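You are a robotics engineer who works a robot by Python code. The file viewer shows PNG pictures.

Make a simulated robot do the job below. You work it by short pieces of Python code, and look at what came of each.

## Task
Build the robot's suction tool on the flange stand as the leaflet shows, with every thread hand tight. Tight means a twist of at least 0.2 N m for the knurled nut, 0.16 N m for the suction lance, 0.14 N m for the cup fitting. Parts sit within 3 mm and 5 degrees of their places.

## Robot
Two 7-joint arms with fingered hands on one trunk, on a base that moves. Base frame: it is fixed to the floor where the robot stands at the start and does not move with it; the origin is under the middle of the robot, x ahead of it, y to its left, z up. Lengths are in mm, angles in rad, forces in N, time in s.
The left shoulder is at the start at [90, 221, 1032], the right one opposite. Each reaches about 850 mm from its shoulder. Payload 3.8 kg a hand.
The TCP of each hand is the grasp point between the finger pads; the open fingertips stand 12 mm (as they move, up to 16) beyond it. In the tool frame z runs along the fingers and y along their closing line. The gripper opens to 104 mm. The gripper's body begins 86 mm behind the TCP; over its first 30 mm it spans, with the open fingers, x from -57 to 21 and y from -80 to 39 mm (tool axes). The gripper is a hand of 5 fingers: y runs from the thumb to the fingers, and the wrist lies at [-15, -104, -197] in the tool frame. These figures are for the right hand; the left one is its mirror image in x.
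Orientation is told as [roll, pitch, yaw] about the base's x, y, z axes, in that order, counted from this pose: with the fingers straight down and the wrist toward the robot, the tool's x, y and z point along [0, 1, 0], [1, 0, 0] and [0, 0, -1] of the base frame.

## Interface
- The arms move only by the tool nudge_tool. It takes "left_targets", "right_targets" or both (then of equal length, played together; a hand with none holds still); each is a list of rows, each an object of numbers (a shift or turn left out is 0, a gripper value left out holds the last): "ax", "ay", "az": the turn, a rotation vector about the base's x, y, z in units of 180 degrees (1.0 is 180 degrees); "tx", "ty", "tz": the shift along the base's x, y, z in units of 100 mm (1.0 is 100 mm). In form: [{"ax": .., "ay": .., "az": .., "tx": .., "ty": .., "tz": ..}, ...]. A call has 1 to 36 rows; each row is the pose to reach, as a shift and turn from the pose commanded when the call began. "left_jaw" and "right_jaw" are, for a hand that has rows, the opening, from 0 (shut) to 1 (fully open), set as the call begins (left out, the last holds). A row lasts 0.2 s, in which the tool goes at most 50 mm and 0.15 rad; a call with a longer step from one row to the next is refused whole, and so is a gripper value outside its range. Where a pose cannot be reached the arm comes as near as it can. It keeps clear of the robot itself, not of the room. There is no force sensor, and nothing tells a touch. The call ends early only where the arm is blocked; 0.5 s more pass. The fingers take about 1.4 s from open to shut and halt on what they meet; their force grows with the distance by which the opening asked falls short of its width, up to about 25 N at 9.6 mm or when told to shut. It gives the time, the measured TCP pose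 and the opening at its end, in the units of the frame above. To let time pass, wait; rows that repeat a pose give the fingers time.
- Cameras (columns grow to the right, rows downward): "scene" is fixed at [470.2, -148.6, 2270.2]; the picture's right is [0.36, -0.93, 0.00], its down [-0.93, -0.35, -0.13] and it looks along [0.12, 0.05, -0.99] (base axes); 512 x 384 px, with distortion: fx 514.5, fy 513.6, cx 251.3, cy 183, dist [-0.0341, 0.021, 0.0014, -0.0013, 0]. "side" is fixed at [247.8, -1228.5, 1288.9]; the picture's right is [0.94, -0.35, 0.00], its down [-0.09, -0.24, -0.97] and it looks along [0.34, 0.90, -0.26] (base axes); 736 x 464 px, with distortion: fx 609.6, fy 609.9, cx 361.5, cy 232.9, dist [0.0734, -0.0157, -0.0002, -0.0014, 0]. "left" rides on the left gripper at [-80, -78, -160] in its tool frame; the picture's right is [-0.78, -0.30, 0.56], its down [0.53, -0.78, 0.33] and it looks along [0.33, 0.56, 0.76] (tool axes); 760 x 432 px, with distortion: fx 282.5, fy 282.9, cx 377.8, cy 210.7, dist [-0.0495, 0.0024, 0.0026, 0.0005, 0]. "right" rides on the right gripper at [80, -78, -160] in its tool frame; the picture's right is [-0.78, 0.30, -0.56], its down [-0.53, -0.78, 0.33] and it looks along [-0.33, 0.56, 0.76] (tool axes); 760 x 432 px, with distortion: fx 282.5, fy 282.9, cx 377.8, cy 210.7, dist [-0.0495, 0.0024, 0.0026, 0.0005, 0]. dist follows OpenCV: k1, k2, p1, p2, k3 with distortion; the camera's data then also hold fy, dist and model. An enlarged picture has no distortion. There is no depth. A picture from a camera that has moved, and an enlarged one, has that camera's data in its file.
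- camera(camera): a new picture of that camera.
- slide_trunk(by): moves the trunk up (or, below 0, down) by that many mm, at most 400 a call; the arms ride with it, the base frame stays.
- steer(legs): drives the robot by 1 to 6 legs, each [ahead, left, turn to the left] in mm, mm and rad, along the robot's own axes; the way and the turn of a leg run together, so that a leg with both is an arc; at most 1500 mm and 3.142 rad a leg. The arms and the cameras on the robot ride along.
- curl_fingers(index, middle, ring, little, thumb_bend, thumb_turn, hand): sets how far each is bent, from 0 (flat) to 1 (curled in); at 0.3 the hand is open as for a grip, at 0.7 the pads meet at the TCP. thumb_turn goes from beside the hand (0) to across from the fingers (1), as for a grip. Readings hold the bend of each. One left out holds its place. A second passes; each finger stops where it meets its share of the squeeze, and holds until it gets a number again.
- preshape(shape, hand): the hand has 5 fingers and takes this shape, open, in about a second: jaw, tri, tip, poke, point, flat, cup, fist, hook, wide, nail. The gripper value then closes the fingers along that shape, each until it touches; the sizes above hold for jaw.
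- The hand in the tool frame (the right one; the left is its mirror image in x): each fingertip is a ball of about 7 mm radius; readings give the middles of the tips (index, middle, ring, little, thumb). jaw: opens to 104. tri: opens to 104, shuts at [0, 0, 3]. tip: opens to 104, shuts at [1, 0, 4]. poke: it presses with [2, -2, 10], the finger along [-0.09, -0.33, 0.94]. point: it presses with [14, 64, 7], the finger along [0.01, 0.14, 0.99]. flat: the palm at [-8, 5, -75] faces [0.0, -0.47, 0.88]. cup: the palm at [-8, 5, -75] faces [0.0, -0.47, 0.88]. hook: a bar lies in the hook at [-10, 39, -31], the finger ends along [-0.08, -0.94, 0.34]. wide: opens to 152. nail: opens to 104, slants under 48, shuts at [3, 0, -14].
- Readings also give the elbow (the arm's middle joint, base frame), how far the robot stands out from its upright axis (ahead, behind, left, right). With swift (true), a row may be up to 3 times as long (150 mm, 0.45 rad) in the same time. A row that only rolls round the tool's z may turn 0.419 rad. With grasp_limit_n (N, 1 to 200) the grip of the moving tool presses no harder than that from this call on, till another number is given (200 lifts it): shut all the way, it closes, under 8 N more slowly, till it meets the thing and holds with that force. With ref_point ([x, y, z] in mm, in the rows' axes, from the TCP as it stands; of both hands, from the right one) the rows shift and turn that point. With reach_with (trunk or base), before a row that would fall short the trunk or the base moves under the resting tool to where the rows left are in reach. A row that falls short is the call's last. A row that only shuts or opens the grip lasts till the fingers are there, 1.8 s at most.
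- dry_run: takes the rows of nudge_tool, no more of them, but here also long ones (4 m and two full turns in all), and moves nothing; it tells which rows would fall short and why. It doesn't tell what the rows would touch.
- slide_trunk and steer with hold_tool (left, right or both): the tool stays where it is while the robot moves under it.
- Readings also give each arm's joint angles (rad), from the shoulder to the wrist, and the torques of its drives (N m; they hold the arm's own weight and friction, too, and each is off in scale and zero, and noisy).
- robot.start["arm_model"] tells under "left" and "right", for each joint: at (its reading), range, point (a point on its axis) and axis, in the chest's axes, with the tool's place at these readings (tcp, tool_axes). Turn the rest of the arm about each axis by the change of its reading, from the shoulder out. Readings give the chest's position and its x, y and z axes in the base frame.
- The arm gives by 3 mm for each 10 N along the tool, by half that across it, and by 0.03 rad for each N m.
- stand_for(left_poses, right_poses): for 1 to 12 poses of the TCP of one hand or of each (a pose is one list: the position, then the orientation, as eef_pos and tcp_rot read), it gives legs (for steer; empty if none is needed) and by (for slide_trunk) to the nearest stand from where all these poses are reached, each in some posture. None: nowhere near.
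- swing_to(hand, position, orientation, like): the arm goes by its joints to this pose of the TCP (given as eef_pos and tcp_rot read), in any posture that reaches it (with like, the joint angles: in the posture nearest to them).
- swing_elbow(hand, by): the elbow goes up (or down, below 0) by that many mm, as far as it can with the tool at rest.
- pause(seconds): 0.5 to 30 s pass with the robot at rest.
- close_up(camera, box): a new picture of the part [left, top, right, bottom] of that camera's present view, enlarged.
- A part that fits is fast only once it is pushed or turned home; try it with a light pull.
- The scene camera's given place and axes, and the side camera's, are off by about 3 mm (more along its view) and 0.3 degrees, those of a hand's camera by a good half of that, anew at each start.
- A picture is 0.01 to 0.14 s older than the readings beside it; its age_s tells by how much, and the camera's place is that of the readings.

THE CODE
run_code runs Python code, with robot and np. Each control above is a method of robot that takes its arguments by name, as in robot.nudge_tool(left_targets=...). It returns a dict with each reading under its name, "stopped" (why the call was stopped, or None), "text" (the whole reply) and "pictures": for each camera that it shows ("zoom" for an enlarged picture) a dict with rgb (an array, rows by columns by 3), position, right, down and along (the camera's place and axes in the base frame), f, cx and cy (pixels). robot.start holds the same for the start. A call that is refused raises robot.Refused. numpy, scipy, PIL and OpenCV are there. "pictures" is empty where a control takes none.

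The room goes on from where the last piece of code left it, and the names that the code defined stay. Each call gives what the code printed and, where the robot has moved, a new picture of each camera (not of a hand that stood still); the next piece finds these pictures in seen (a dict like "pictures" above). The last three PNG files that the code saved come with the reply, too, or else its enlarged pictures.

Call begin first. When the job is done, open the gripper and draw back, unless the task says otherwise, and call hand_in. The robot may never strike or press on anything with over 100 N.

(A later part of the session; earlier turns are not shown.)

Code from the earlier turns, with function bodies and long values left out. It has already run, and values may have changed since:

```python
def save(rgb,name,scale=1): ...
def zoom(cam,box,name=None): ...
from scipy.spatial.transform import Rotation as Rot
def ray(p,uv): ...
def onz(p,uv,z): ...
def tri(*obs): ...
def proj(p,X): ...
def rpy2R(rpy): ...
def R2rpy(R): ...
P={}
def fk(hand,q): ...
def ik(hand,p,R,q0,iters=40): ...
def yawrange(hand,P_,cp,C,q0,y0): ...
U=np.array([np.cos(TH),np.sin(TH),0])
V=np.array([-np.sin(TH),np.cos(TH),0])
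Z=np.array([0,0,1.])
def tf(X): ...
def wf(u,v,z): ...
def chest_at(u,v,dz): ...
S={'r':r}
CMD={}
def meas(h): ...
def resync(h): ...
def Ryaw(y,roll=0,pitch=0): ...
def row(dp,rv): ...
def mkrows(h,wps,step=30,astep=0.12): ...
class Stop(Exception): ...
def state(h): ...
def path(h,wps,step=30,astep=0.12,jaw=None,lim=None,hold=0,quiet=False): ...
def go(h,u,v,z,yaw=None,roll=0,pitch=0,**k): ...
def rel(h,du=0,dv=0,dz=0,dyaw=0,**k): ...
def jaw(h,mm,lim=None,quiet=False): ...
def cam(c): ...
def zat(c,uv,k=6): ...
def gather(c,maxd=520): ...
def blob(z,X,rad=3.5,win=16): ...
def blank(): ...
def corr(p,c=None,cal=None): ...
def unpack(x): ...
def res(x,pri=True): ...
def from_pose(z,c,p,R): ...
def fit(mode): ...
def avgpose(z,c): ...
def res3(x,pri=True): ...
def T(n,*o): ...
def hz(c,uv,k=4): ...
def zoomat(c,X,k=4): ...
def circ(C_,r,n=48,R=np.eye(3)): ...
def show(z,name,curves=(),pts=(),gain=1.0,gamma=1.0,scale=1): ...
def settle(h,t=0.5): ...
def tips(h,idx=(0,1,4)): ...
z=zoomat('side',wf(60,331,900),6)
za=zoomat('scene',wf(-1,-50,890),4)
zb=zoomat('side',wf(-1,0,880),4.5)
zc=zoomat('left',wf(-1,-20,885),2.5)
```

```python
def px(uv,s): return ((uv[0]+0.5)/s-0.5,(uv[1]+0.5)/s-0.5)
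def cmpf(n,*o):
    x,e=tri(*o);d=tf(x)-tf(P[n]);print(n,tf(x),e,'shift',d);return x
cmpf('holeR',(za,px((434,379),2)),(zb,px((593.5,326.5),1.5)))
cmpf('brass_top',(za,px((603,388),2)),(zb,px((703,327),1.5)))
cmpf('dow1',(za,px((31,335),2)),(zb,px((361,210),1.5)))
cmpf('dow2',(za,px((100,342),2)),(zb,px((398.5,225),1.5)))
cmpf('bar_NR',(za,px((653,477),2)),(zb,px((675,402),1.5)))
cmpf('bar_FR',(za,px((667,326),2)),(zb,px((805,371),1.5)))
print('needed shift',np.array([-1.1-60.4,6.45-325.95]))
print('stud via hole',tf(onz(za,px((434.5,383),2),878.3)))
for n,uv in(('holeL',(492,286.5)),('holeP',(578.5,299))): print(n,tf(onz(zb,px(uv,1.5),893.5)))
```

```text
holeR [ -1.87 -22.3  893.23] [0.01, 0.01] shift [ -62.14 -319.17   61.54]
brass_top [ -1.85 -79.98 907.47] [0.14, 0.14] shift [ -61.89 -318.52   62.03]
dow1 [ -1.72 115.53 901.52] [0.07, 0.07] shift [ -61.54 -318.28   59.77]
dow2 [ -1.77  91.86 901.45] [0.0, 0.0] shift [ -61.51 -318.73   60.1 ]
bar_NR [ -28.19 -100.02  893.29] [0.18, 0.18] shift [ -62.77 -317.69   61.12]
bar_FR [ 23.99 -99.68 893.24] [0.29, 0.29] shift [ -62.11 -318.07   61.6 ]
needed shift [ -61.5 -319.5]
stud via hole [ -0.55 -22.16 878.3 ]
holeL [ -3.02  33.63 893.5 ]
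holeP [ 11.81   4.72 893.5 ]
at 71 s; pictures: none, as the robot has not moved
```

```python
p,R=CMD['left'];CMD_=Rot.from_rotvec(U*0.007).as_matrix()@R
path('left',[(p+0.8*U-0.4*V-2*Z,CMD_)],hold=2)
rel('left',dz=-9,step=1.5,hold=1);print(S['r']['left_joint torques'],S['r']['left_fingertips'])
za=zoomat('scene',wf(-1,-50,890),4);show(za,'a.png',gamma=0.8,scale=2)
zb=zoomat('side',wf(-1,0,880),4.5);show(zb,'b.png',gamma=0.8,scale=1.5)
zc=zoomat('left',wf(-1,-20,885),2.5);show(zc,'c.png',gamma=0.7)
```

```text
left uvz [ -1.01  10.75 889.9 ] yaw -0.001 err uvz [ 0.39 -0.35  0.9 ] rot(mrad) [ 3. -5. -1.] w 40.0
left uvz [ -0.53  10.2  880.  ] yaw -0.001 err uvz [ 0.87 -0.9   0.  ] rot(mrad) [ 1. -5. -1.] w 40.0
[14.37, -2.76, 7.72, 2.77, -1.17, 0.32, 0.11] [[-9.3, 30.0, 3.9], [8.5, 29.6, 3.9], [24.5, -4.7, -65.6], [37.0, -6.0, -70.2], [-1.0, -30.5, 3.0]]
at 73 s; pictures: scene, left, side, a.png, b.png, c.png
```

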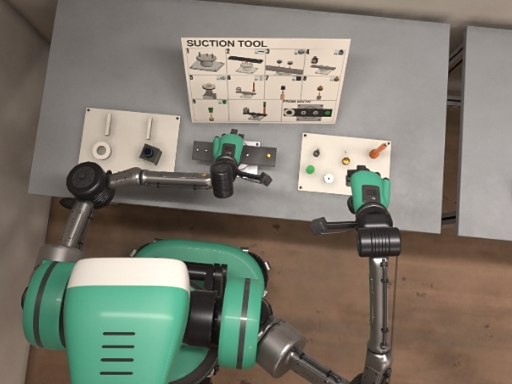

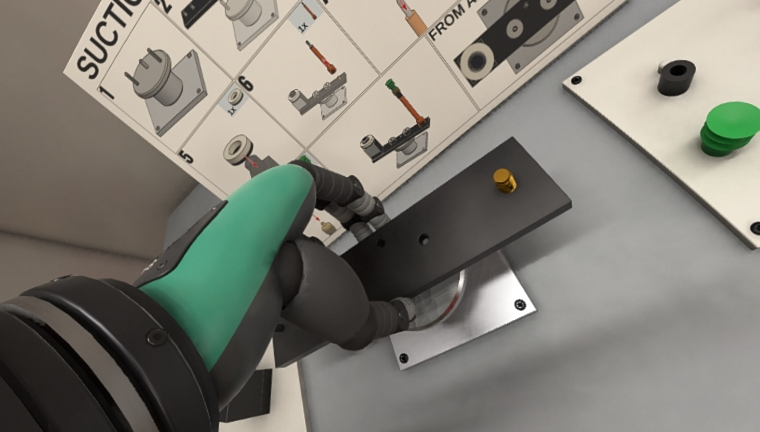

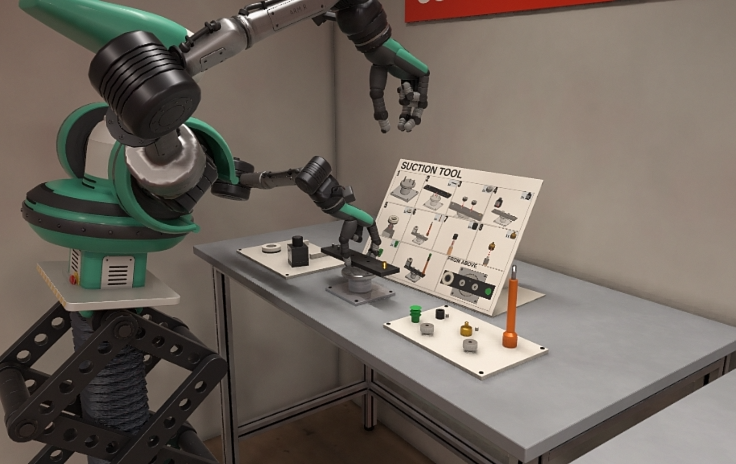

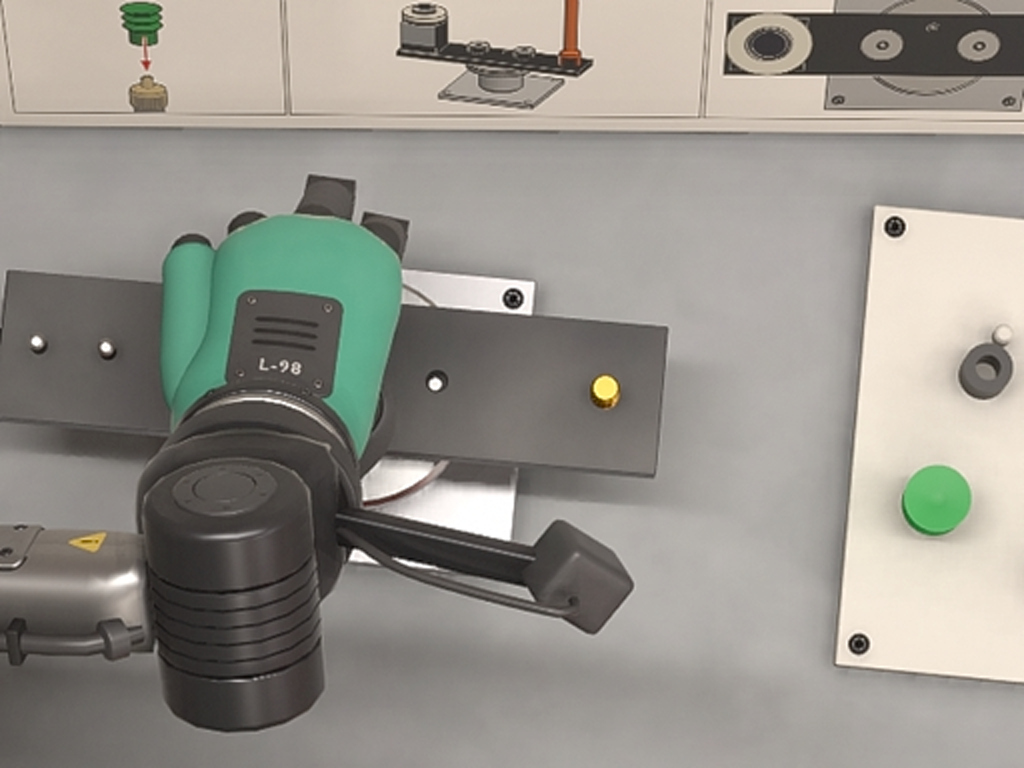

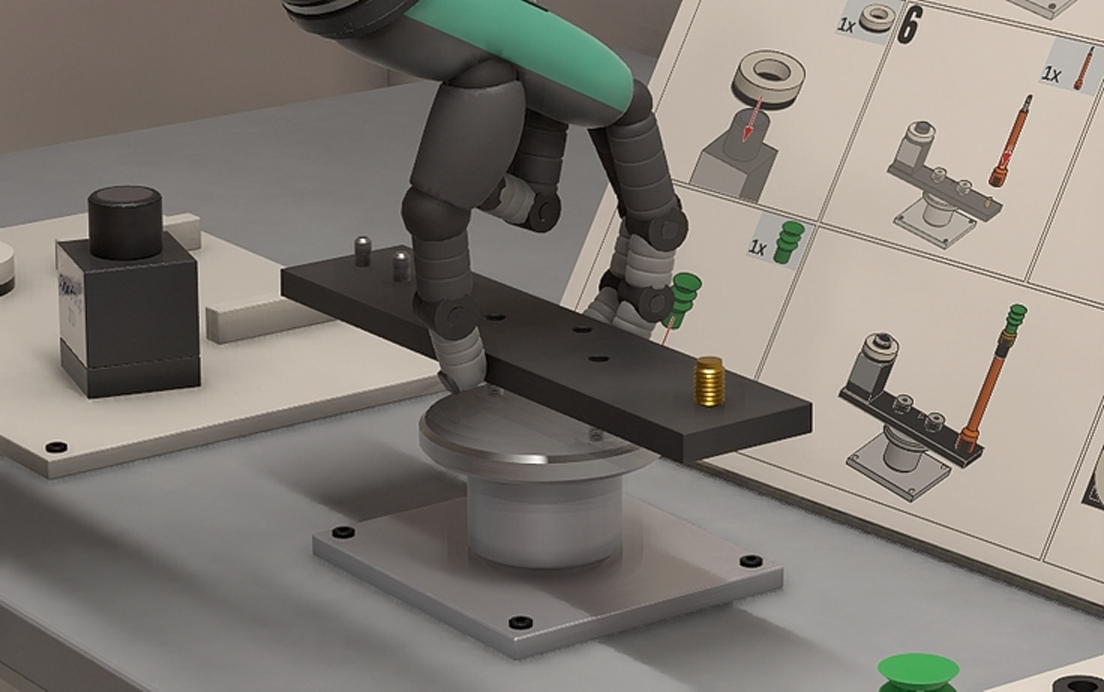

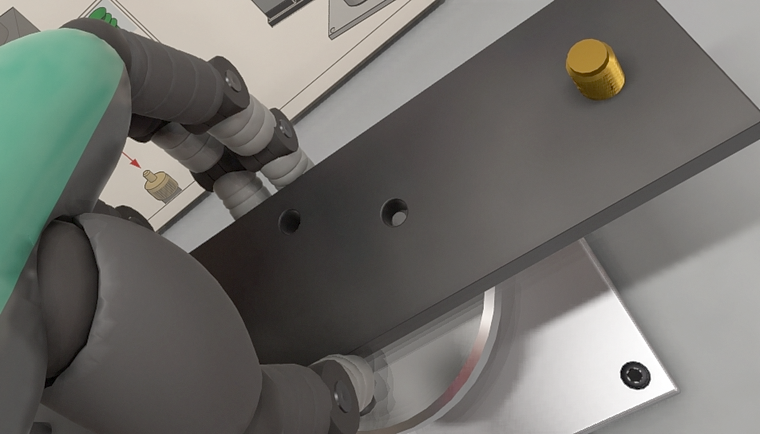

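```python
rel('left',du=-0.2,dv=0.3,dz=-13.5,step=1.5,hold=1);print(S['r']['left_joint torques'],S['r']['left_fingertips'])
zb=zoomat('side',wf(-1,0,880),4.5);show(zb,'b.png',gamma=0.8,scale=1.5)
zc=zoomat('left',wf(-1,-20,870),2.5);show(zc,'c.png',gamma=0.7)
```

```text
left uvz [  0.28   9.77 867.  ] yaw -0.001 err uvz [ 1.88 -1.63  0.5 ] rot(mrad) [ 1. -5. -1.] w 39.7
[13.64, -3.28, 7.67, 3.81, -1.0, 0.14, 0.12] [[-9.3, 30.0, 3.9], [8.5, 29.9, 3.8], [24.5, -4.7, -65.6], [37.0, -6.0, -70.2], [-1.2, -30.0, 3.1]]
at 75 s; pictures: scene, left, side, b.png, c.png
```

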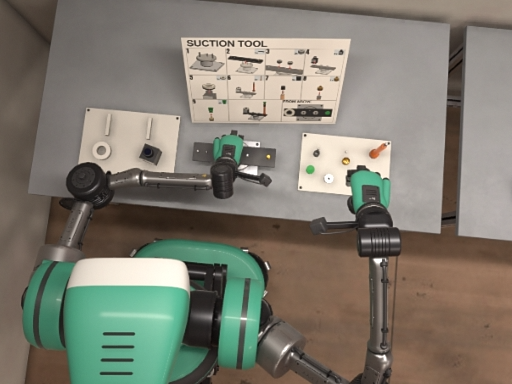

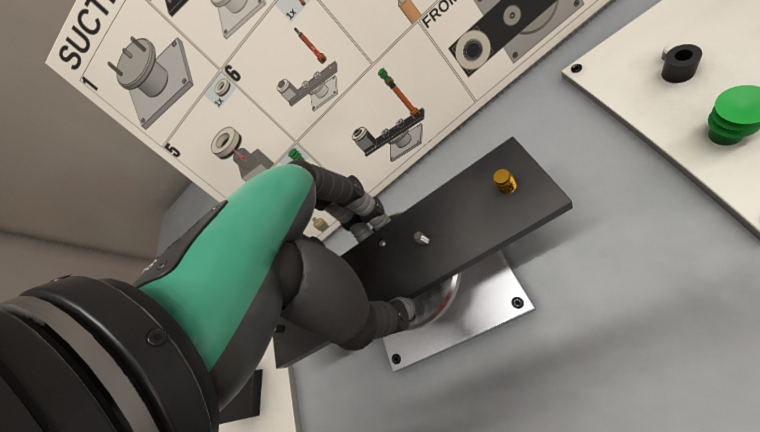

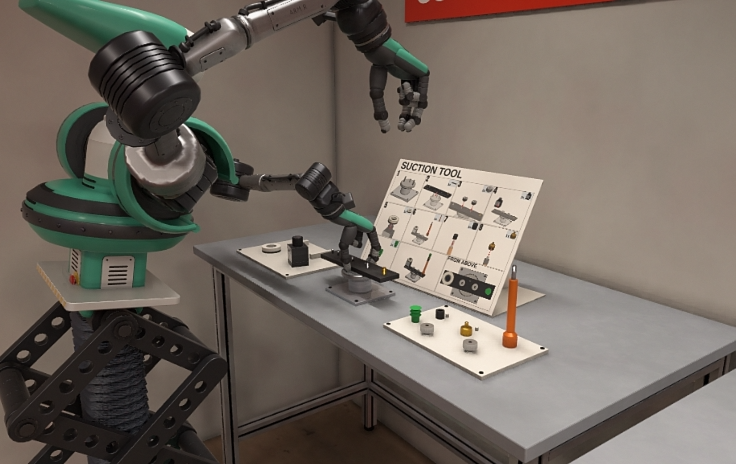

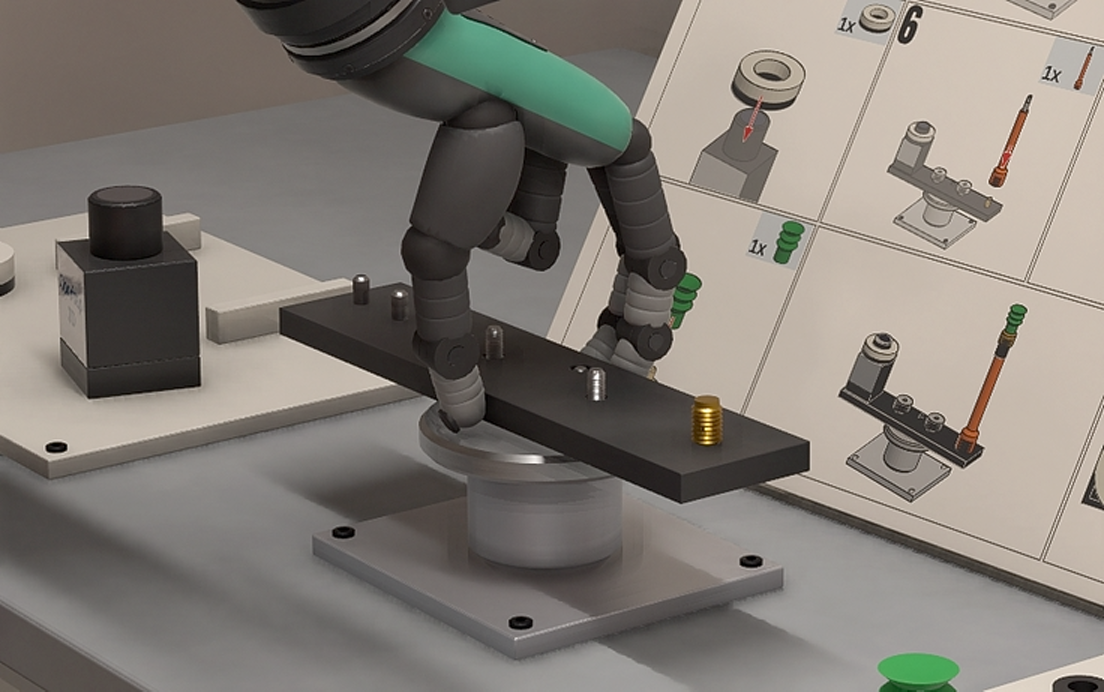

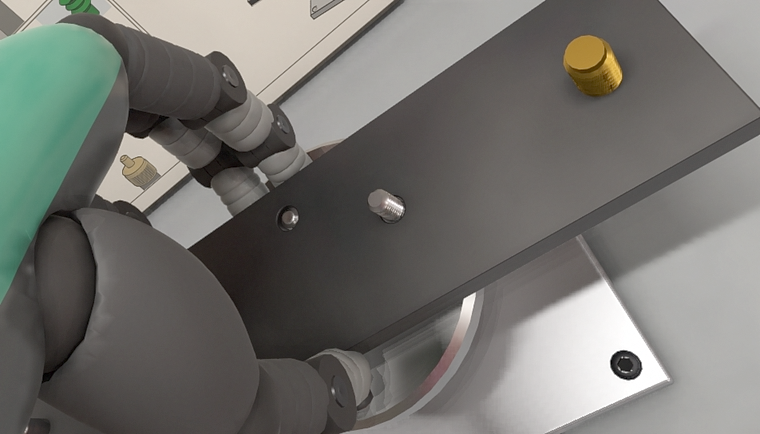

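```python
rel('left',dz=-1.5,step=1.5,hold=1)
jaw('left',50)
jaw('left',70)
rel('left',dz=50,step=12)
go('left',-20,200,980,0)
za=zoomat('scene',wf(-1,6,865),4.5);show(za,'a.png',gamma=0.8,scale=2)
zb=zoomat('side',wf(-1,0,870),6);show(zb,'b.png',gamma=0.8,scale=1.5)
```

```text
left uvz [  0.13   9.61 866.8 ] yaw -0.001 err uvz [ 1.73 -1.79  1.8 ] rot(mrad) [ 1. -7. -1.] w 39.7
left uvz [  0.1   10.24 868.4 ] yaw -0.003 err uvz [ 1.7  -1.16  3.4 ] rot(mrad) [ 1. -5. -3.] w 54.8 [[-9.2, 35.2, 4.0], [8.7, 34.7, 3.7], [24.5, -4.7, -65.6], [37.0, -6.0, -70.2], [-1.2, -34.6, 2.9]]
left uvz [ -0.45  10.49 865.9 ] yaw -0.001 err uvz [ 1.15 -0.91  0.9 ] rot(mrad) [ 1. -5. -1.] w 70.6 [[-8.4, 42.0, 4.6], [8.8, 41.8, 3.6], [25.2, -7.2, -55.9], [35.6, -7.9, -62.0], [0.2, -44.7, 2.4]]
left uvz [ -1.32  10.73 915.  ] yaw -0.001 err uvz [ 0.28 -0.67  0.  ] rot(mrad) [ 1. -5. -1.] w 70.4
left uvz [-20.24 201.34 979.9 ] yaw -0.005 err uvz [-0.24  1.34 -0.1 ] rot(mrad) [-0. -5. -5.] w 70.4
at 81 s; pictures: scene, left, side, a.png, b.png
```

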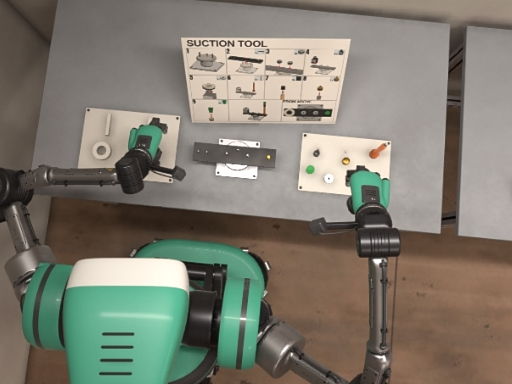

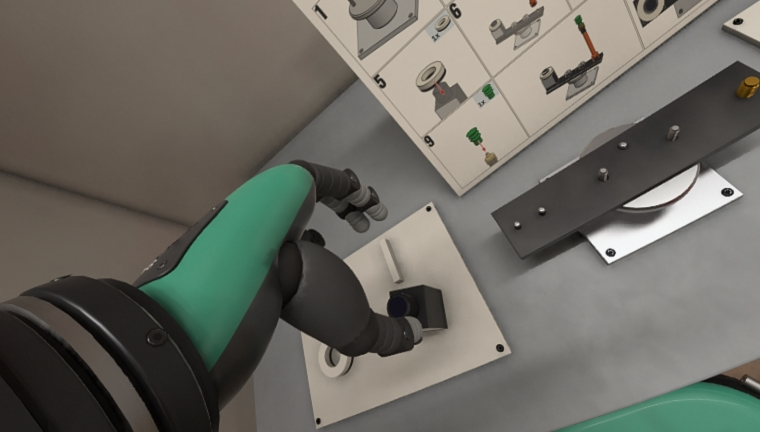

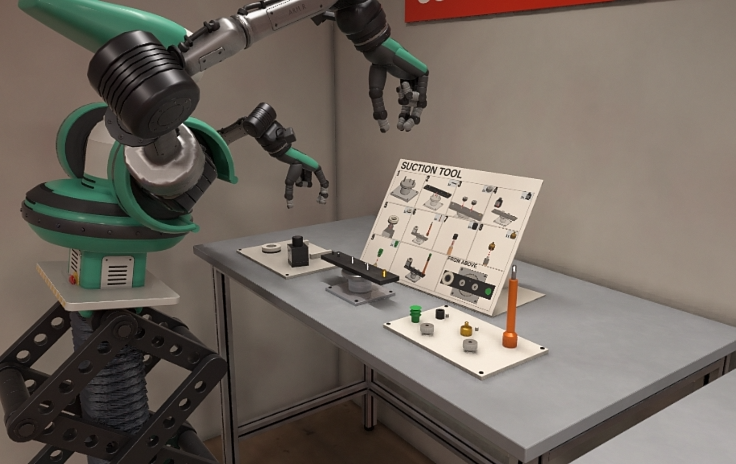

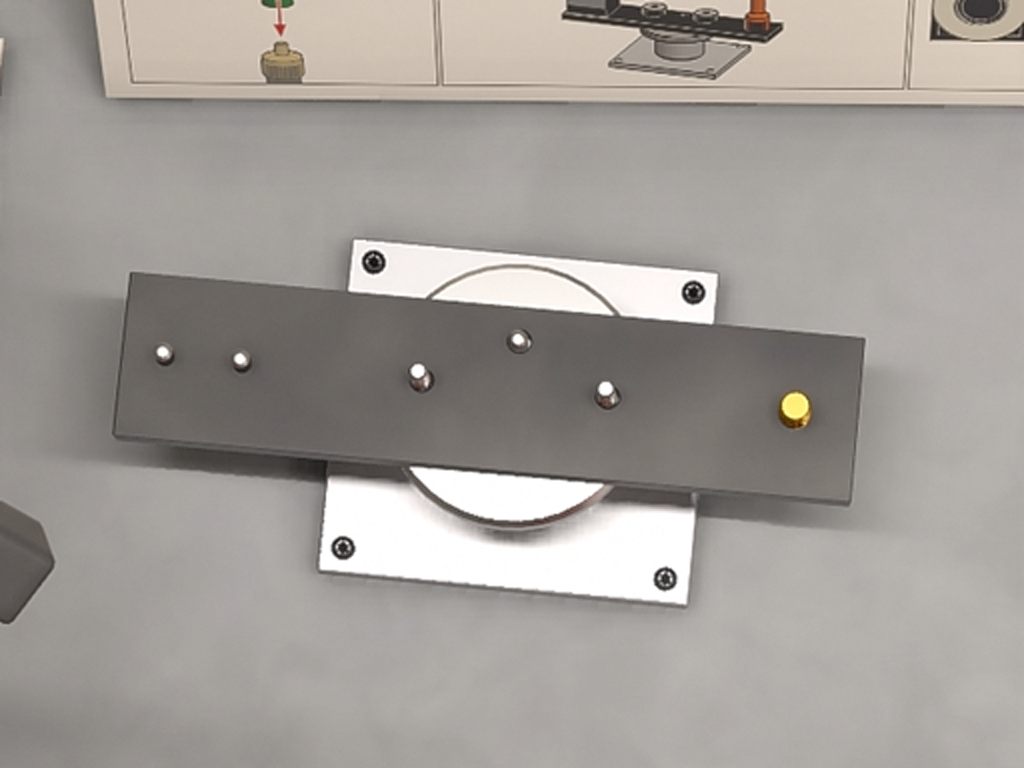

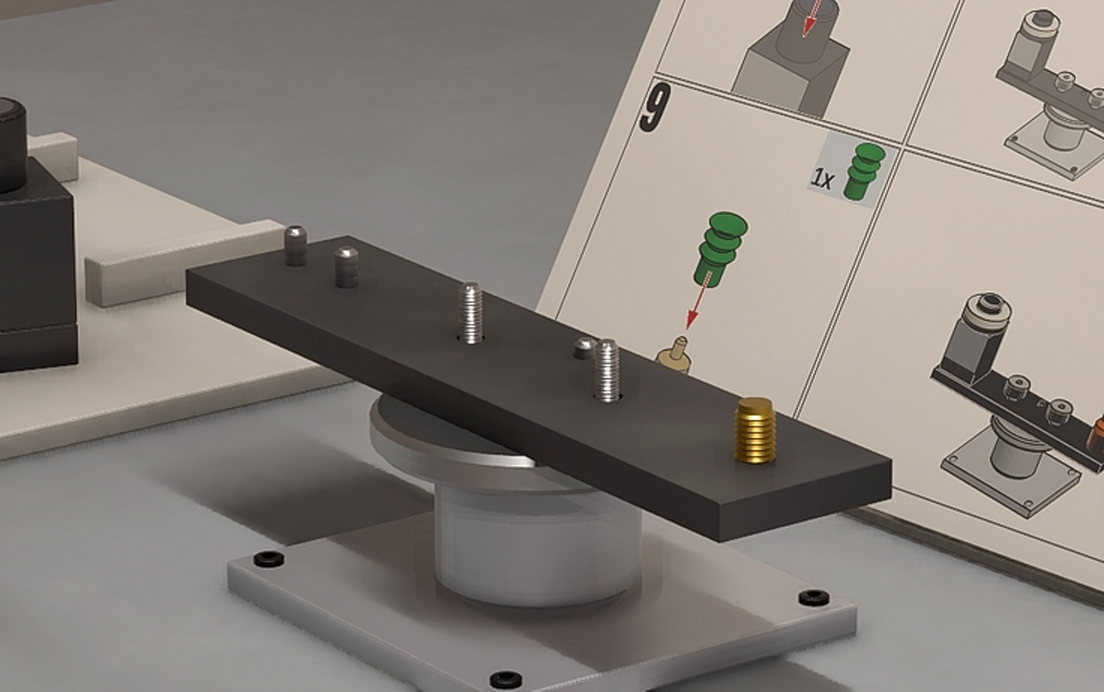

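```python
B={}
def TB(n,*o):
    x,e=tri(*o);B[n]=x;print(n,tf(x),e)
TB('studL',(za,px((418,371),2)),(zb,px((470,284),1.5)))
TB('studR',(za,px((605.5,388.5),2)),(zb,px((607,341),1.5)))
TB('brass',(za,px((795,406),2)),(zb,px((755,403),1.5)))
TB('dow1',(za,px((163,352),2)),(zb,px((295,228),1.5)))
TB('dow2',(za,px((240,359),2)),(zb,px((345.5,249),1.5)))
TB('NL',(za,px((113,434),2)),(zb,px((186,270),1.5)))
TB('NR',(za,px((850,502),2)),(zb,px((720,505),1.5)))
TB('FR',(za,px((865,338),2)),(zb,px((892,461),1.5)))
TB('FL',(za,px((131,272),2)),(zb,px((348,235),1.5)))
def cyl(C_,r,z0,z1): return [circ([C_[0],C_[1],z0],r),circ([C_[0],C_[1],z1],r)]
z=zoomat('side',wf(0,-275,820),6)
show(z,'a.png',scale=2)
show(z,'b.png',cyl(P['nut1'],13,812.5,823.7)+cyl(P['nut2'],13,812.5,823.7)+cyl(P['nut2'],8,806.5,806.5)+cyl(P['sleeve'],9,806.5,823.5)+cyl(P['fit_top'],11.5,806.5,820)+cyl(P['cup'],12,837,837)+cyl(P['cup'],8,806.5,817),scale=2)
```

```text
studL [ -1.11  35.39 878.68] [0.0, 0.0]
studR [ -0.85 -22.46 878.55] [0.04, 0.04]
brass [ -0.54 -80.85 878.3 ] [0.05, 0.05]
dow1 [ -2.11 114.52 874.52] [0.01, 0.01]
dow2 [ -2.    90.67 874.55] [0.02, 0.02]
NL [-27.45 128.41 864.15] [0.03, 0.03]
NR [ -26.22 -100.8   864.  ] [0.1, 0.1]
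FR [  25.36 -100.55  864.07] [0.09, 0.09]
FL [ 23.84 128.51 864.56] [0.02, 0.02]
at 81 s; pictures: a.png, b.png
```

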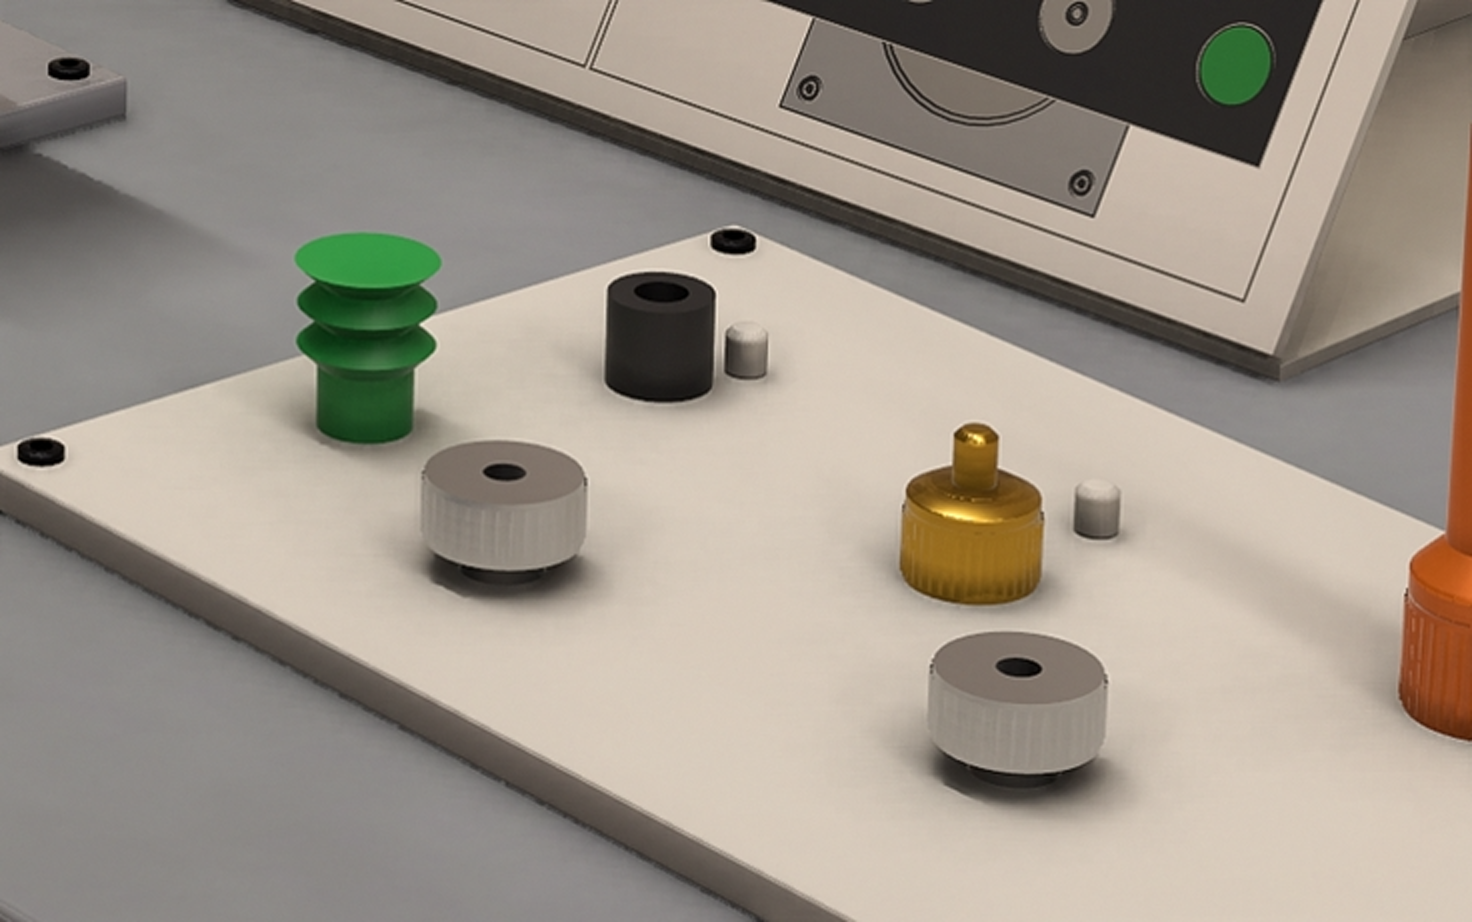

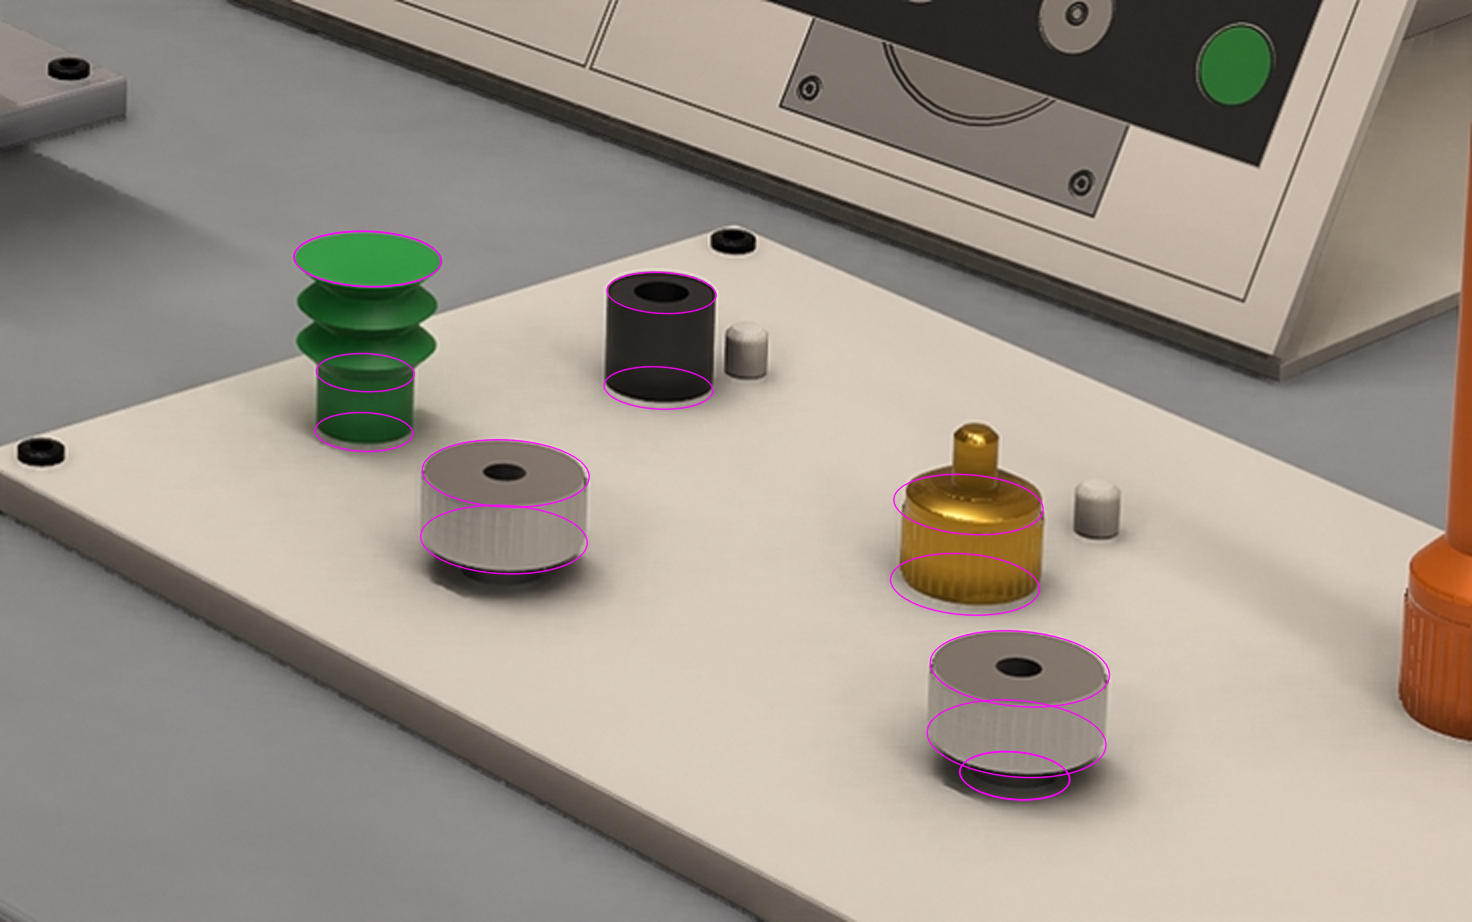

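```python
go('left',-20,260,1000,0)
go('right',-35.8,-258,1000,0,jaw=44/104)
go('right',-35.8,-258,860,0,step=20,hold=1)
print(tf(S['r']['right_elbow']),S['r']['right_joint angles'])
z=zoomat('right',P['nut1'],3);show(z,'a.png',cyl(P['nut1'],13,813,823.7),tips('right'))
z=zoomat('side',P['nut1']+15*Z,6);show(z,'b.png',cyl(P['nut1'],13,813,823.7),tips('right'))
```

```text
left uvz [ -18.01  258.59 1000.4 ] yaw -0.005 err uvz [ 1.99 -1.41  0.4 ] rot(mrad) [-0. -5. -5.] w 70.4
right uvz [ -35.62 -256.63 1001.4 ] yaw -0.001 err uvz [0.18 1.37 1.4 ] rot(mrad) [-4. -1. -1.] w 44.5
right uvz [ -36.44 -258.48  861.9 ] yaw -0.001 err uvz [-0.64 -0.48  1.9 ] rot(mrad) [-4. -2. -1.] w 44.5
[-423.61 -352.02 1206.6 ] [0.499, 1.922, -0.71, 2.149, 1.213, -0.529, 0.705]
at 87 s; pictures: scene, right, left, side, a.png, b.png
```

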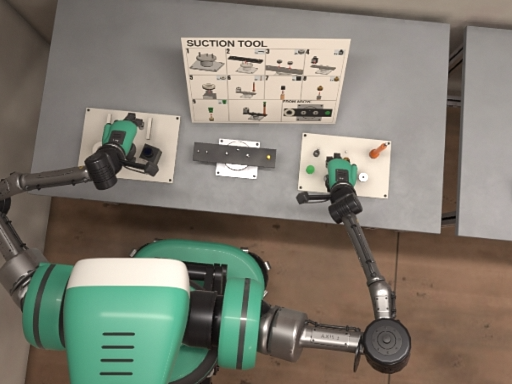

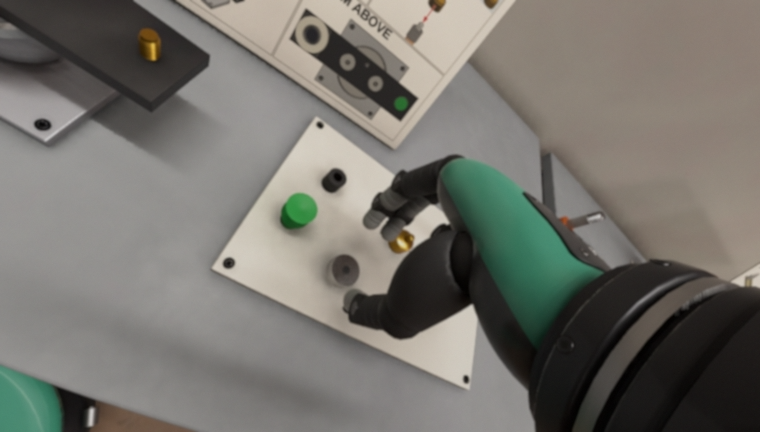

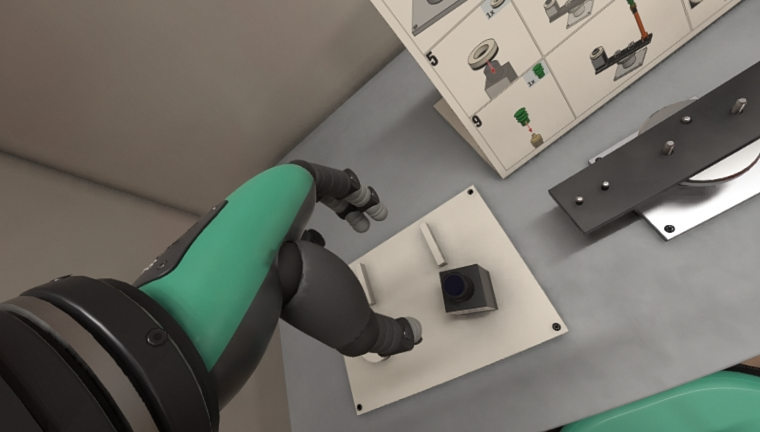

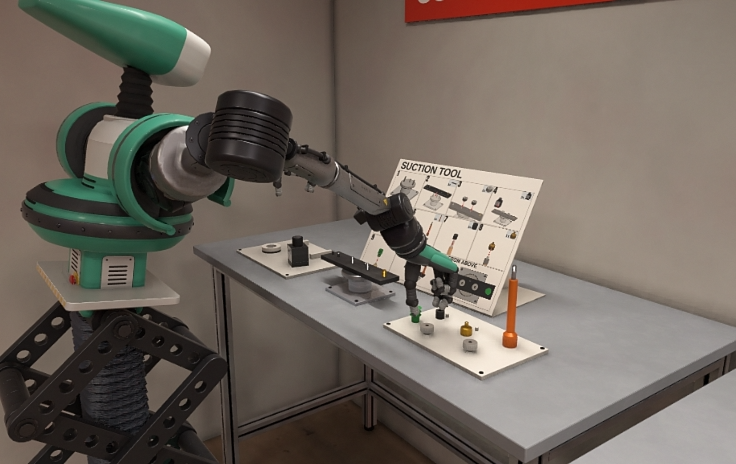

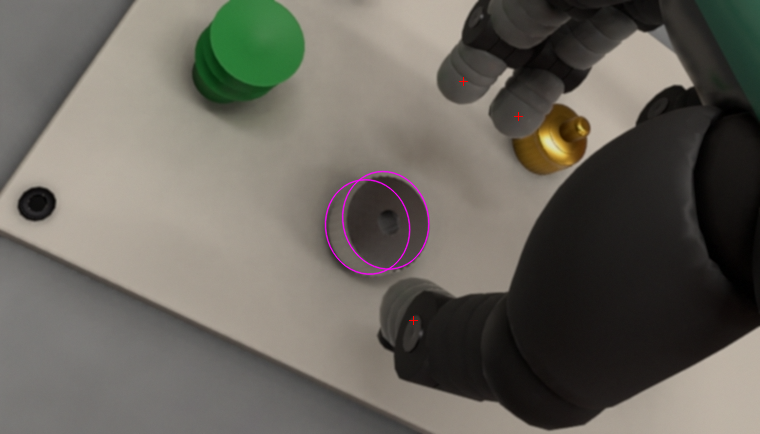

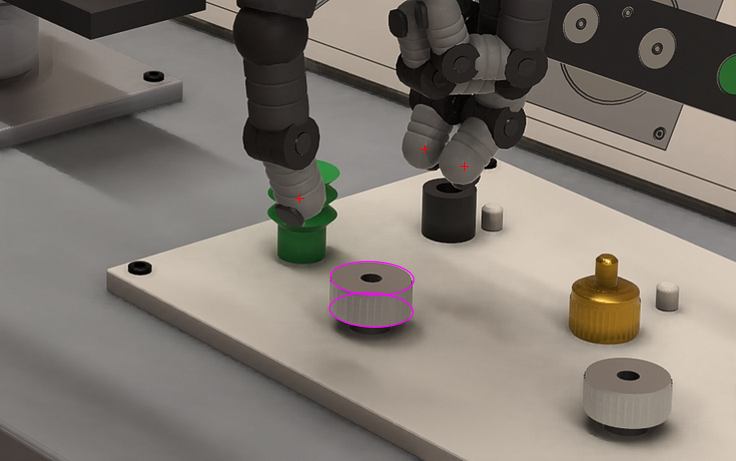

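```python
go('right',-36.2,-258,821,0,step=8,hold=2)
print([tf(t) for t in tips('right')])
z=zoomat('side',P['nut1']+15*Z,6);show(z,'a.png',cyl(P['nut1'],13,813,823.7),tips('right'))
jaw('right',32)
jaw('right',0,lim=200)
print([tf(t) for t in tips('right')])
z=zoomat('right',P['nut1'],4);show(z,'b.png',cyl(P['nut1'],13,813,823.7),tips('right'),gamma=0.7)
z=zoomat('side',P['nut1']+15*Z,6);show(z,'c.png',cyl(P['nut1'],13,813,823.7),tips('right'))
```

```text
right uvz [ -35.31 -257.02  823.8 ] yaw -0.001 err uvz [0.89 0.98 2.8 ] rot(mrad) [-4. -2. -1.] w 44.5
[array([  -6.4 , -248.27,  819.32]), array([  -6.21, -266.47,  819.6 ]), array([ -65.61, -257.01,  820.24])]
right uvz [ -35.22 -257.05  824.  ] yaw -0.001 err uvz [0.98 0.95 3.  ] rot(mrad) [-4. -2. -1.] w 32.3 [[8.2, 20.2, 2.8], [-9.3, 22.0, 3.0], [-24.6, -7.2, -56.0], [-36.4, -8.1, -62.3], [0.1, -19.8, 1.8]]
right uvz [ -35.34 -257.12  823.8 ] yaw -0.001 err uvz [0.86 0.88 2.8 ] rot(mrad) [-4. -2. -1.] w 18.2 [[9.4, 14.9, 3.8], [-9.1, 14.8, 3.9], [-24.9, -7.1, -57.2], [-36.0, -8.3, -63.1], [-0.1, -16.7, 3.6]]
[array([ -20.42, -247.75,  819.99]), array([ -20.54, -266.25,  819.97]), array([ -52.03, -257.22,  820.17])]
at 91 s; pictures: scene, right, side, a.png, b.png, c.png
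```

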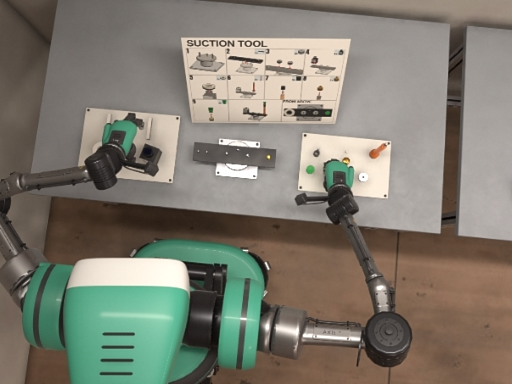

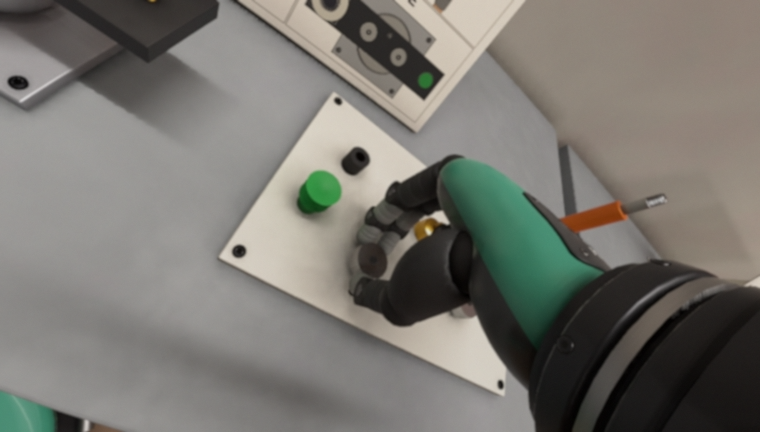

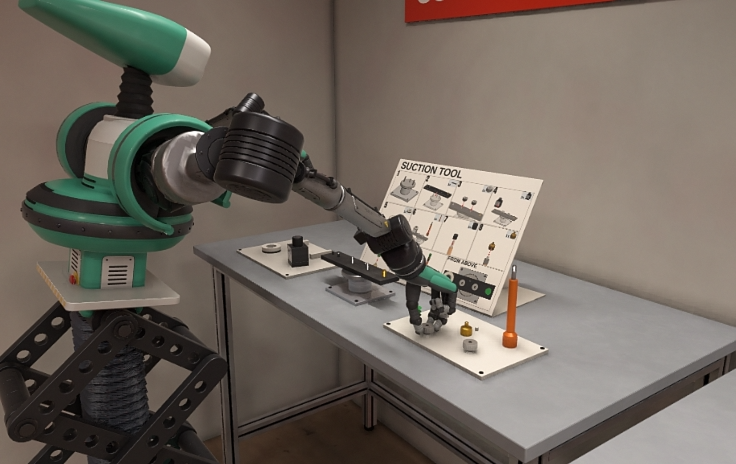

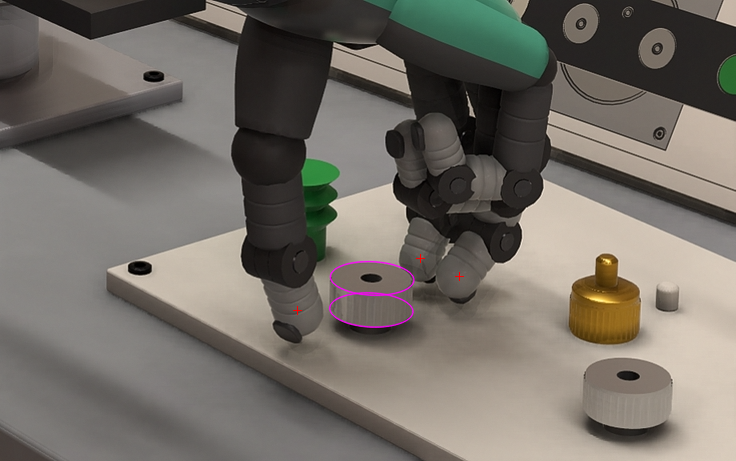

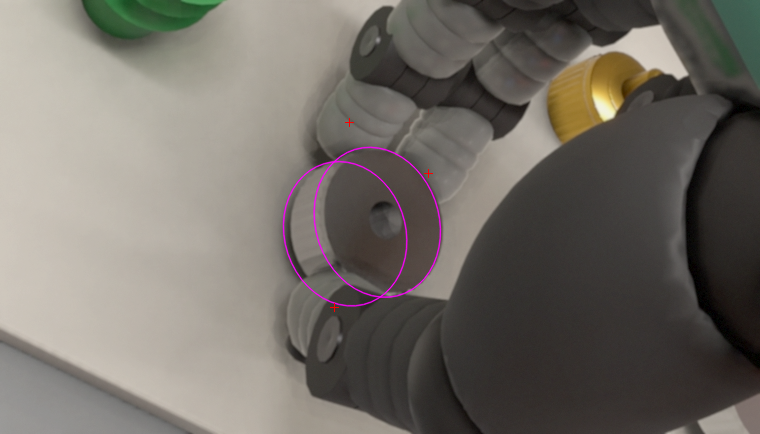

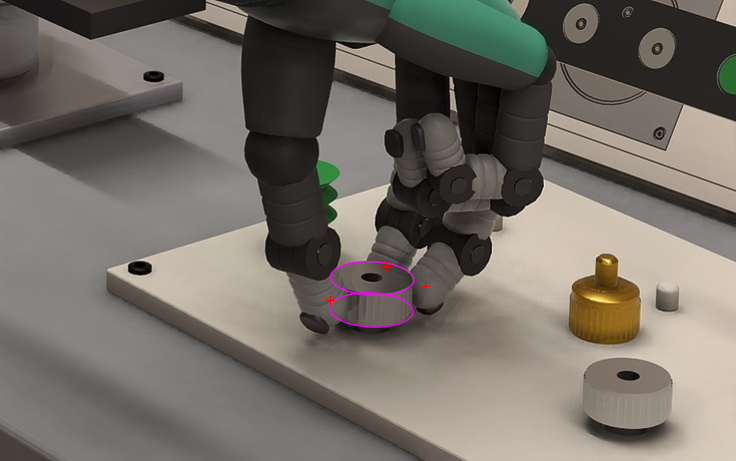

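```python
rel('right',dz=20,step=6)
go('right',-36,-258,925,0,step=20)
SL=wf(-1.1,35.4,878.6);SR=wf(-1.0,-22.5,878.6)
go('right',-1.5,35.4,925,0,step=25)
go('right',-1.5,35.4,898,0,step=8,hold=2)
def dry(h,wps,**k):
    r=robot.dry_run(**{h+'_targets':mkrows(h,wps,**k)});print(r['text'])
p,R=CMD['right']
dry('right',[(p,Ryaw(1.2)),(p,Ryaw(2.4))],astep=0.15)
dry('right',[(p,Ryaw(-1.4))],astep=0.15)
za=zoomat('right',SL,4);show(za,'a.png',cyl(SL,3,864.2,878.6)+cyl(SL,13,890,900.7),gamma=0.7,scale=1.5)
zb=zoomat('side',SL,6);show(zb,'b.png',cyl(SL,3,864.2,878.6)+cyl(SL,13,890,900.7),scale=1.5)
```

```text
right uvz [ -35.96 -256.74  842.7 ] yaw -0.001 err uvz [0.24 1.26 1.7 ] rot(mrad) [-4. -2. -1.] w 15.4
right uvz [ -35.83 -256.26  925.8 ] yaw -0.001 err uvz [0.17 1.74 0.8 ] rot(mrad) [-4. -2. -1.] w 15.4
right uvz [ -1.86  35.97 927.2 ] yaw -0.002 err uvz [-0.36  0.57  2.2 ] rot(mrad) [-3. -2. -2.] w 14.4
right uvz [  0.27  36.94 898.7 ] yaw 0.000 err uvz [1.77 1.54 0.7 ] rot(mrad) [-5. -3.  0.] w 14.4
every row is in reach
right fingertips at the last pose, as now bent (base frame): [[671.0, 13.0, 894.0], [676.0, 31.0, 894.0], [702.0, 36.0, 965.0], [708.0, 46.0, 970.0], [701.0, 8.0, 895.0]]
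right hand would fall short: row 7, 8, 9, 10 (row 7: joint 1, 2 at its end (1 is at the shoulder); short by 1.0 mm and 0.14 rad; another posture of the arm reaches the last pose; with reach_with the robot looks for a place from which the rows are in reach)
right fingertips at the last pose, as now bent (base frame): [[700.0, 7.0, 894.0], [686.0, -4.0, 894.0], [663.0, 8.0, 965.0], [651.0, 4.0, 970.0], [680.0, 30.0, 895.0]]
at 98 s; pictures: scene, right, side, a.png, b.png
```

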